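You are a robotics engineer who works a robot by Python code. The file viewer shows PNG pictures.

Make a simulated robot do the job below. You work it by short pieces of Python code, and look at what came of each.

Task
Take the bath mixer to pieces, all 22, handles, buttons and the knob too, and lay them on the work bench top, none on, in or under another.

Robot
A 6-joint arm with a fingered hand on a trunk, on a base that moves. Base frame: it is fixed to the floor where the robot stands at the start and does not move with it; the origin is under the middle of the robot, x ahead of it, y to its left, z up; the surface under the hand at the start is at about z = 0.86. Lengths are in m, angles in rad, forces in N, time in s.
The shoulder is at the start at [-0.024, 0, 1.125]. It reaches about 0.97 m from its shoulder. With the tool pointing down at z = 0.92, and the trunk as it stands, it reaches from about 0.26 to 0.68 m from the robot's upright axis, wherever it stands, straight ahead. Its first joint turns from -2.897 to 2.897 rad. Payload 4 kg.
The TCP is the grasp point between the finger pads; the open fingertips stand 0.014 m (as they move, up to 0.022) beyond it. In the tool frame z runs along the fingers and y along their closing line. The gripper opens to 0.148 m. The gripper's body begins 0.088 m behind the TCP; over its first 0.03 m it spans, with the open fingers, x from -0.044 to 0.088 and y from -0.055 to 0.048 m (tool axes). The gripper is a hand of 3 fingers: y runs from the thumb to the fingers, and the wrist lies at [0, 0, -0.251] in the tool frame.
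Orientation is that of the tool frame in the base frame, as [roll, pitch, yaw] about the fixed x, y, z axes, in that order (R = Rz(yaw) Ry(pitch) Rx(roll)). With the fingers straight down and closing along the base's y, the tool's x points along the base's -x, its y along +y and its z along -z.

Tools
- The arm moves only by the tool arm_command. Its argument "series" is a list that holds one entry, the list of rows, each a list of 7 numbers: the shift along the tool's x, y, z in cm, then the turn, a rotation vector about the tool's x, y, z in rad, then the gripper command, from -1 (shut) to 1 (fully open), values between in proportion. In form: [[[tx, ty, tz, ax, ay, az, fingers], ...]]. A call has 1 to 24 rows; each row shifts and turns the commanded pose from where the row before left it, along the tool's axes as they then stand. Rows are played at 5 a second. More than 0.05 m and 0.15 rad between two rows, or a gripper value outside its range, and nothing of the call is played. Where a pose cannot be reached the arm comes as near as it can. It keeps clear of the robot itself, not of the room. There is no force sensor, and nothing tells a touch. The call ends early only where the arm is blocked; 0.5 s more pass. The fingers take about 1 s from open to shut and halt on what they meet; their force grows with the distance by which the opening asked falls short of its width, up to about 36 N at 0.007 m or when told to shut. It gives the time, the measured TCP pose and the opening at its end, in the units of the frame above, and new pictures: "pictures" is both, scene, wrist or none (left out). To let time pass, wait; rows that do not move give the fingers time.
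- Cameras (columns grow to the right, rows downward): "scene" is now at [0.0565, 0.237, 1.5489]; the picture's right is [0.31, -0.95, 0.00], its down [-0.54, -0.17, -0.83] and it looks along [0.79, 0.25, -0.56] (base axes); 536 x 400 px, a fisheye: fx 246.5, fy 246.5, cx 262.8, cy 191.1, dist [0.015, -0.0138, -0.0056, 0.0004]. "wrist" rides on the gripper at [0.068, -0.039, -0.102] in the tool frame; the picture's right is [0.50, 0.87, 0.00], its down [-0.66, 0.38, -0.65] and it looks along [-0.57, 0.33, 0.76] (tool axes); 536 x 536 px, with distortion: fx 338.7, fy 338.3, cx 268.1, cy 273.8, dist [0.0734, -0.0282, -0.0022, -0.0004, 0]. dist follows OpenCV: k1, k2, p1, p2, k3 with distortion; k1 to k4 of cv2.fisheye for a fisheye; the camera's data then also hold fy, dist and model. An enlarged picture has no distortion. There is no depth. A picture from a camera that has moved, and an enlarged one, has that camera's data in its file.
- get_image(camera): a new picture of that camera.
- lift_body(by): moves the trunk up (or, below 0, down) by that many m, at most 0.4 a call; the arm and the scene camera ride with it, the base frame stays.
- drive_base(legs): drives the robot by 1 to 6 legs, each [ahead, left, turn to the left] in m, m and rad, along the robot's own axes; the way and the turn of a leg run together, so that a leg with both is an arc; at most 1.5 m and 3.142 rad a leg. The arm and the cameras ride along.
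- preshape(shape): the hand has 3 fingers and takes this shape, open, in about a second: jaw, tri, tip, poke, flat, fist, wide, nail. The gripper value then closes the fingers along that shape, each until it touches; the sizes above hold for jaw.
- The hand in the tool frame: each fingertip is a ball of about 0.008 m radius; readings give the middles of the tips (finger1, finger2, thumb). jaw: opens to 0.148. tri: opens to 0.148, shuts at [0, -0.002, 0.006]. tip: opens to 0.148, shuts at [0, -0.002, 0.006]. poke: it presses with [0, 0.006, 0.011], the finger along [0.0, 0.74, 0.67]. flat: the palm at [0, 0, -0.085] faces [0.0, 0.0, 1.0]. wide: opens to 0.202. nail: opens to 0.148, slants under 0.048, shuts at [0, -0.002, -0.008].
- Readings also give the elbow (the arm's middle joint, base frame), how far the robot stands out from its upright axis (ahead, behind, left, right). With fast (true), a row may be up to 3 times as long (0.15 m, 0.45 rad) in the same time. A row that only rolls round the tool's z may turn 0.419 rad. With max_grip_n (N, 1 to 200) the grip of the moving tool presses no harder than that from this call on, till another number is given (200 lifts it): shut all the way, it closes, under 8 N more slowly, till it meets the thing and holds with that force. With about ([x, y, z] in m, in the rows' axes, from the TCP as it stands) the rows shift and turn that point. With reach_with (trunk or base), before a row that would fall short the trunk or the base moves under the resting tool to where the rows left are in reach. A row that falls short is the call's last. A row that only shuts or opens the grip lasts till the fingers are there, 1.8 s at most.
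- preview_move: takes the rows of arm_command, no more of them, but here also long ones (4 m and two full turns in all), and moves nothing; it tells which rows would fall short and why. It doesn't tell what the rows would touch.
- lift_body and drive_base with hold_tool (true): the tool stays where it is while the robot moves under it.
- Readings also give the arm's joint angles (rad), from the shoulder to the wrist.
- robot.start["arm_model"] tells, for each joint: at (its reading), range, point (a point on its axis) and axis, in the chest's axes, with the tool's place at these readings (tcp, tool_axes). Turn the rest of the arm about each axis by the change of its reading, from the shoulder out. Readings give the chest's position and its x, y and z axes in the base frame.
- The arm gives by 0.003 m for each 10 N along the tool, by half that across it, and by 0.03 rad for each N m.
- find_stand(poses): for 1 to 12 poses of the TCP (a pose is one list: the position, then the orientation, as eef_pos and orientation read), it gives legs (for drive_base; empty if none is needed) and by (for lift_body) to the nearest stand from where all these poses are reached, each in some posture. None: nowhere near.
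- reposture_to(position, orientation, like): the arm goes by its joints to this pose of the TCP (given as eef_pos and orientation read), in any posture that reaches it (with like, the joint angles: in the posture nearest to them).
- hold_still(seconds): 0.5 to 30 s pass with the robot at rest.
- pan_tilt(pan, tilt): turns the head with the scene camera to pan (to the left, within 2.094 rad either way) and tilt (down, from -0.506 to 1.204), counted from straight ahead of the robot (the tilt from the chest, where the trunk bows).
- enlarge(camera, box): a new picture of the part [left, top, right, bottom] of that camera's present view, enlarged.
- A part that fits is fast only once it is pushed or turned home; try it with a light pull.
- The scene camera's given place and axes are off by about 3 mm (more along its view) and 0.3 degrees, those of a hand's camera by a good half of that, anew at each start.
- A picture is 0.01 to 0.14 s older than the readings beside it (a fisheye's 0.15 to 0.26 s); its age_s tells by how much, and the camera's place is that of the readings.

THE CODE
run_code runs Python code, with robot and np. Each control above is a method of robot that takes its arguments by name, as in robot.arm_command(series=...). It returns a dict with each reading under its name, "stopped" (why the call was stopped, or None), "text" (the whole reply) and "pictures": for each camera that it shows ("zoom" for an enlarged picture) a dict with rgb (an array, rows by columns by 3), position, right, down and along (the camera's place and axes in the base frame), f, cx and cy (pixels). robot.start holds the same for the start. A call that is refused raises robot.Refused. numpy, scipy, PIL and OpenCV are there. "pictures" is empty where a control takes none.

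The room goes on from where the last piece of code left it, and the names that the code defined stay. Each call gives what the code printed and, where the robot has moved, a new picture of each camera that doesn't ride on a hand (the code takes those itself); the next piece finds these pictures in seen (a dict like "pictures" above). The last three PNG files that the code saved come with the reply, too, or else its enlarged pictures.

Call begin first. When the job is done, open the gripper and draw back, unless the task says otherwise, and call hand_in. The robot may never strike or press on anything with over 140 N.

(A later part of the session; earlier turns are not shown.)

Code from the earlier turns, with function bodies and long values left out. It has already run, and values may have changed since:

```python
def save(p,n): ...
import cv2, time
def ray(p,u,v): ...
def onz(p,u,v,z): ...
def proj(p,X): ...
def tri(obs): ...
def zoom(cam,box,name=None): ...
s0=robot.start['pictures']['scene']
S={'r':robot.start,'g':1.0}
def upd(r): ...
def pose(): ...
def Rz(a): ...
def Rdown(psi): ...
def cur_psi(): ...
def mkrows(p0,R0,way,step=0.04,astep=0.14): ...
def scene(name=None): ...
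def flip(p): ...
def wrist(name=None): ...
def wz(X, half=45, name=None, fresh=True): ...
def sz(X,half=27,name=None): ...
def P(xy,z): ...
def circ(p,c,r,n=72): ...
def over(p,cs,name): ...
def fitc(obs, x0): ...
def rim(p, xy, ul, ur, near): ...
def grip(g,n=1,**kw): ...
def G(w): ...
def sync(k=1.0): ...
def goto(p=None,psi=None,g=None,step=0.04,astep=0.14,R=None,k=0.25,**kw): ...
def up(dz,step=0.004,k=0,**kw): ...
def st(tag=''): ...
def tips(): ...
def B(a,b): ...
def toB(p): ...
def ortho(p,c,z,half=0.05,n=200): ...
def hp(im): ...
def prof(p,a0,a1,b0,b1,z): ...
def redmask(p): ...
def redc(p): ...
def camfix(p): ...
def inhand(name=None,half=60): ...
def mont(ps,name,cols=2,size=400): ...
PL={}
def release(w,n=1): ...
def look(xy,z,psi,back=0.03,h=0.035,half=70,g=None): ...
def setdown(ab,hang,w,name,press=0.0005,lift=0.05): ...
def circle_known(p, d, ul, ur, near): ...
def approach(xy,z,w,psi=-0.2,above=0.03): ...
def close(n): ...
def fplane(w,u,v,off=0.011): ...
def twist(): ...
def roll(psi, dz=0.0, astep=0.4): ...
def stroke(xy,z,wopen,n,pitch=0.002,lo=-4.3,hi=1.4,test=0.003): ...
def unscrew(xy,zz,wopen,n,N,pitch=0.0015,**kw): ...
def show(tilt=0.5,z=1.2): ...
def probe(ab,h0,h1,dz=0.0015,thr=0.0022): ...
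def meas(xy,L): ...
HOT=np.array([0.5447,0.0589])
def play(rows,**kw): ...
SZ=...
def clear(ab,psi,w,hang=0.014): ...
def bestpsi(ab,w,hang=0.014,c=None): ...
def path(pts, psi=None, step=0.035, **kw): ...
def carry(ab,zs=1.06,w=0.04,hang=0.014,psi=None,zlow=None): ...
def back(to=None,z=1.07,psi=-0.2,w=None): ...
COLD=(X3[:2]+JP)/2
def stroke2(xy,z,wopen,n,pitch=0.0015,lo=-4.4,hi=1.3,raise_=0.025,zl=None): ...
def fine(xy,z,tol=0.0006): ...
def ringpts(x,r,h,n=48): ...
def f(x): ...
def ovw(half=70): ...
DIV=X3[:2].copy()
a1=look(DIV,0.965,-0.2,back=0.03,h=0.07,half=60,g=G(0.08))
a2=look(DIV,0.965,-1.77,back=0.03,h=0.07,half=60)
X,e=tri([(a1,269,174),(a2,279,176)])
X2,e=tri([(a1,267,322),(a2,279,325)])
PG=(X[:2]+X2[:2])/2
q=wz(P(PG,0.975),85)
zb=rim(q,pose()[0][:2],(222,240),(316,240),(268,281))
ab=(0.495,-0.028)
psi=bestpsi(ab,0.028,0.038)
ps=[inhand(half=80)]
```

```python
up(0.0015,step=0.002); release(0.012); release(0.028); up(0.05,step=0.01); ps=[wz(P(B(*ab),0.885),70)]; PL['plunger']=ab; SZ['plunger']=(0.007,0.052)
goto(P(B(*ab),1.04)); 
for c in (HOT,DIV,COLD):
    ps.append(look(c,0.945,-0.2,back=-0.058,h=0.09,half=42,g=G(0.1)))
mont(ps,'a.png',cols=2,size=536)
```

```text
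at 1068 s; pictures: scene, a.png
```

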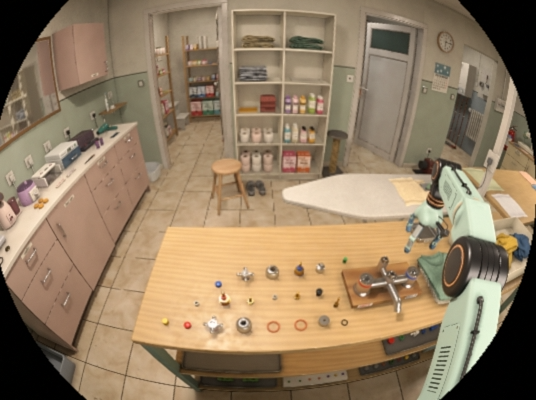

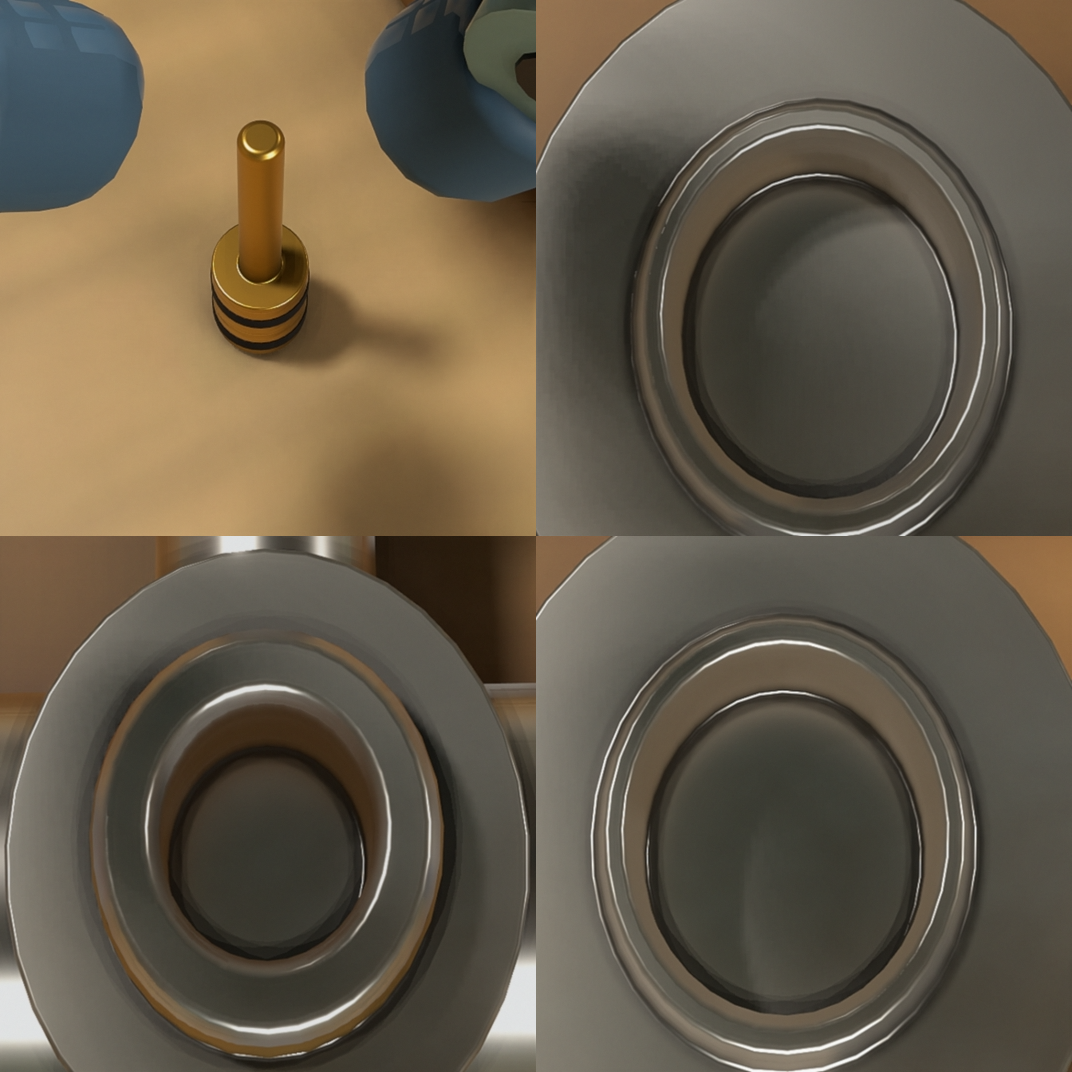

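```python
SP=B(0.425,-0.21)
goto(P(B(0.50,-0.25),1.06))
a1=look(SP,0.91,-0.2,back=0.06,h=0.08,half=90,g=1)
a2=look(SP,0.91,-1.77,back=0.07,h=0.09,half=90); w3=wrist('w.png')
mont([a1,a2],'b.png',size=536)
```

```text
at 1073 s; pictures: scene, w.png, b.png
```

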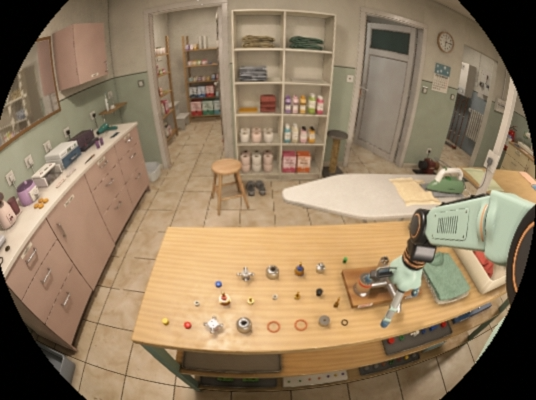

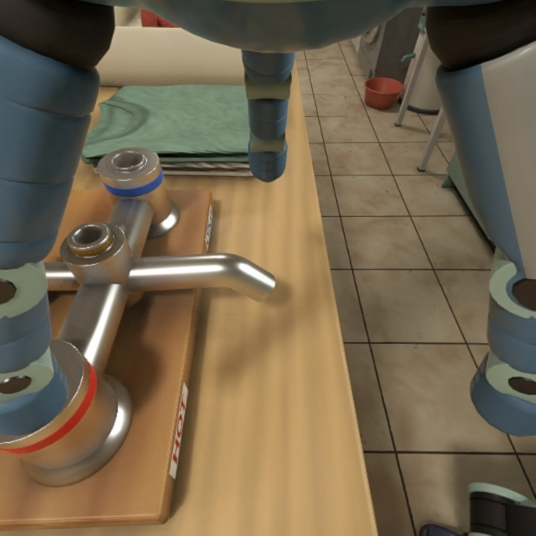

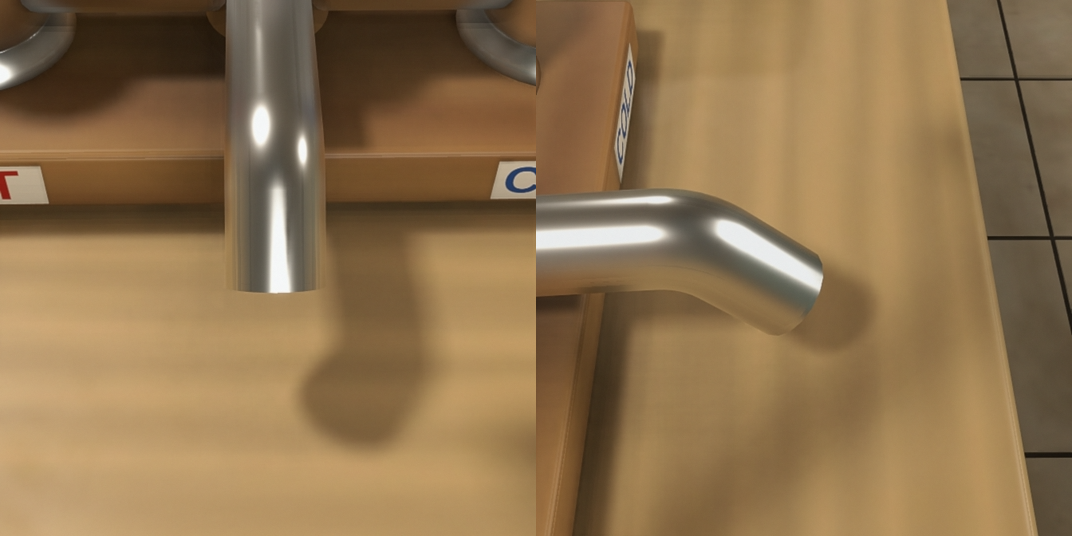

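```python
goto(P(B(0.47,-0.17),1.08))
ps=[]
goto(P(B(0.60,-0.15),1.07),psi=-2.8); wrist('w1.png'); ps.append(wz(P(B(0.56,-0.21),0.92),120))
goto(P(B(0.58,-0.28),1.07),psi=-4.0); ps.append(wz(P(B(0.56,-0.21),0.92),120))
goto(P(B(0.47,-0.33),1.07),psi=-1.0); goto(psi=0.9); ps.append(wz(P(B(0.54,-0.23),0.92),120))
goto(P(B(0.46,-0.05),1.05),psi=0.2,g=G(0.06))
CP=B(0.445,0.02)
ps.append(look(CP,0.878,0.75,back=0.0,h=0.06,half=45))
mont(ps,'a.png',size=536)
```

```text
at 1089 s; pictures: scene, w1.png, a.png
```

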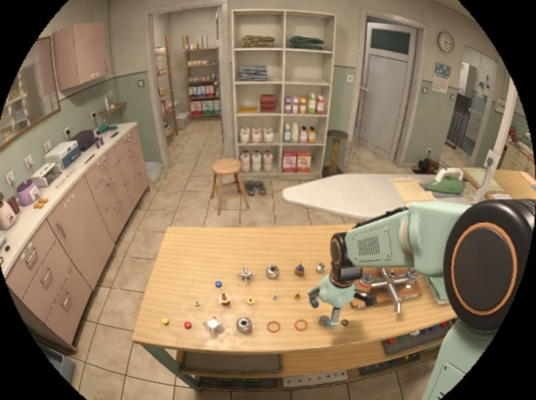

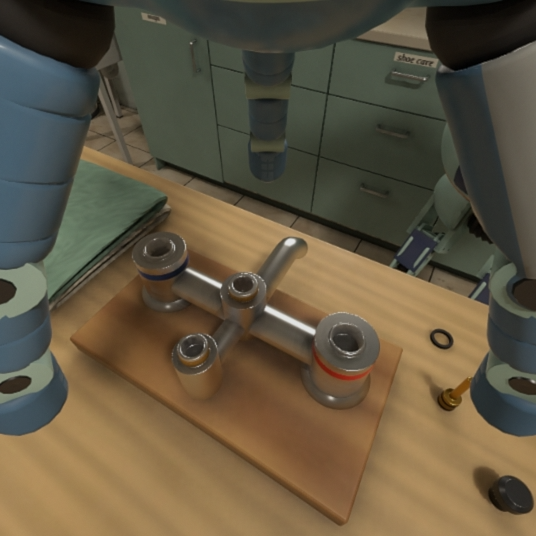

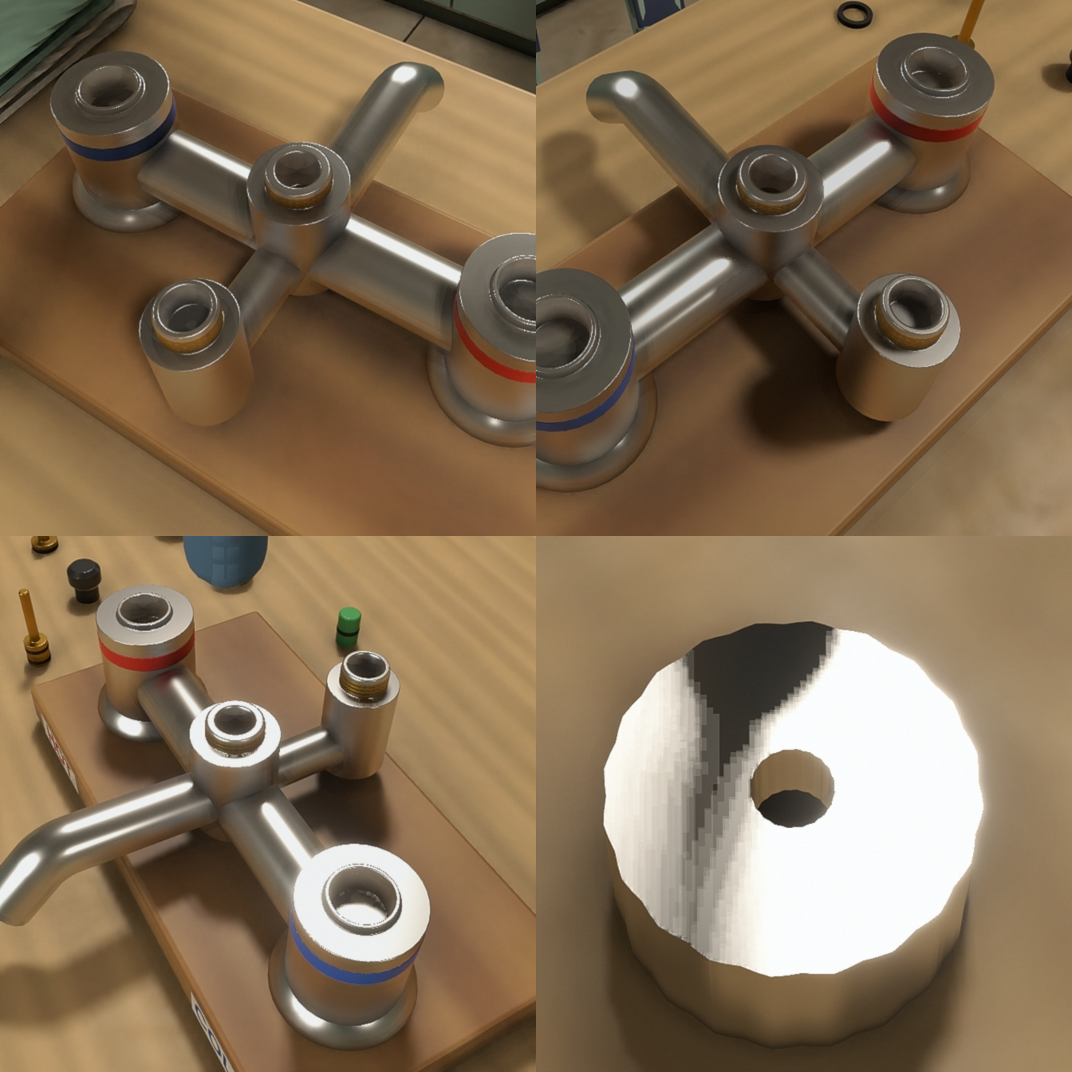

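```python
goto(P(CP,1.05),step=0.02); goto(g=1); 
goto(P(B(0.40,0.25),1.15),psi=-0.2); w4=wrist()
goto(P(B(0.41,0.0),1.15),psi=-0.2); w5=wrist()
goto(P(B(0.40,-0.28),1.24),psi=-0.2); grip(1,2); st()
f1=zoom('scene',[150,235,365,355],'a.png')
s1=scene()
save(np.hstack([w4['rgb'],w5['rgb']]),'w.png')
A=cv2.resize(s0['rgb'][200:330,330:536],None,fx=3,fy=3,interpolation=cv2.INTER_CUBIC); Bq=cv2.resize(s1['rgb'][200:330,330:536],None,fx=3,fy=3,interpolation=cv2.INTER_CUBIC)
save(np.hstack([A,Bq]),'b.png')
print(len(PL),PL)
```

```text
t 1098.1 p [ 0.4704 -0.1364  1.2388] err [ 1.4  0.8 -0.9] psi -0.200 tilt [-0.003 -0.004] w 0.1469 q7 -1.667
21 {'red button': (0.43, 0.42), 'hot handle': (0.44, 0.335), 'hot shroud': (0.44, 0.255), 'hot sleeve': (0.51, 0.4), 'hot headgear': (0.525, 0.315), 'hot jumper': (0.525, 0.235), 'hot washer': (0.44, 0.17), 'blue button': (0.59, 0.345), 'cold handle': (0.62, 0.255), 'cold shroud': (0.635, 0.165), 'cold sleeve': (0.54, 0.16), 'cold headgear': (0.64, 0.075), 'cold jumper': (0.54, 0.09), 'cold washer': (0.44, 0.09), 'knob': (0.545, 0.018), 'yellow cap': (0.435, 0.49), 'outlet nut': (0.645, -0.003), 'rubber washer': (0.435, -0.045), 'green insert': (0.675, -0.1), 'diverter cap': (0.445, 0.02), 'plunger': (0.495, -0.028)}
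at 1098 s; pictures: scene, a.png, w.png, b.png
```

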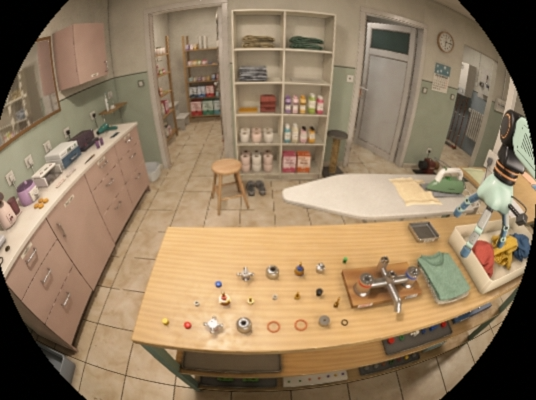

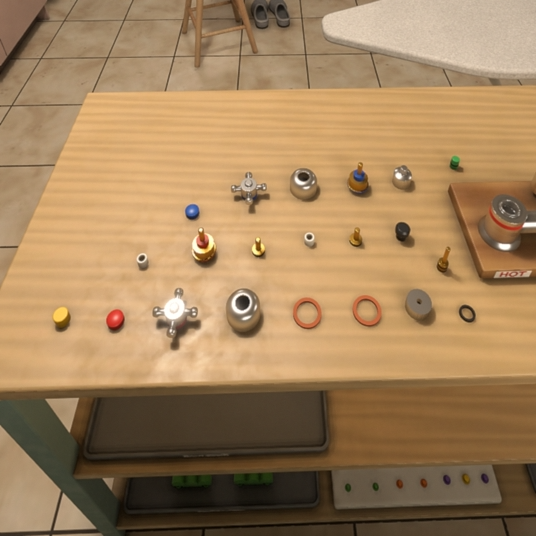

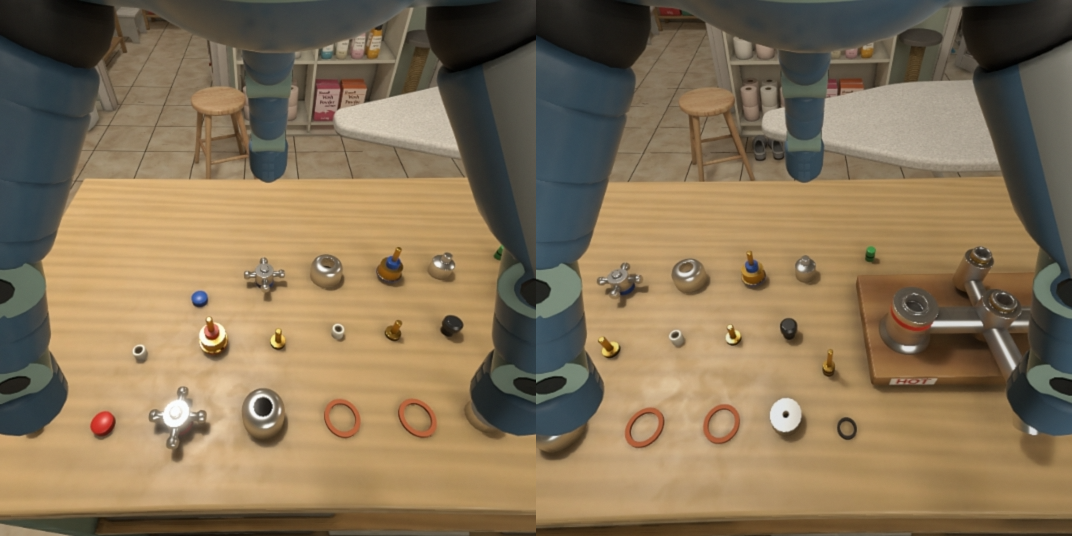

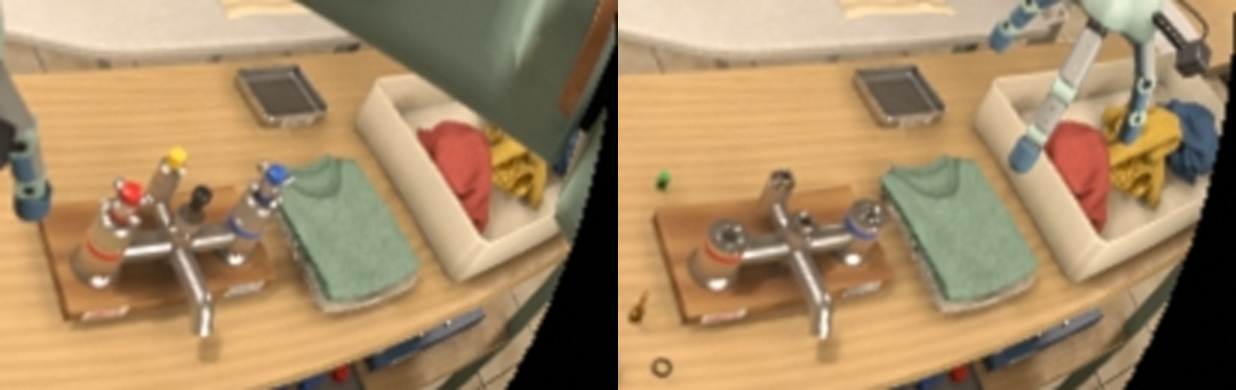

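Request:
hand_in()

```text
Handed in.
```

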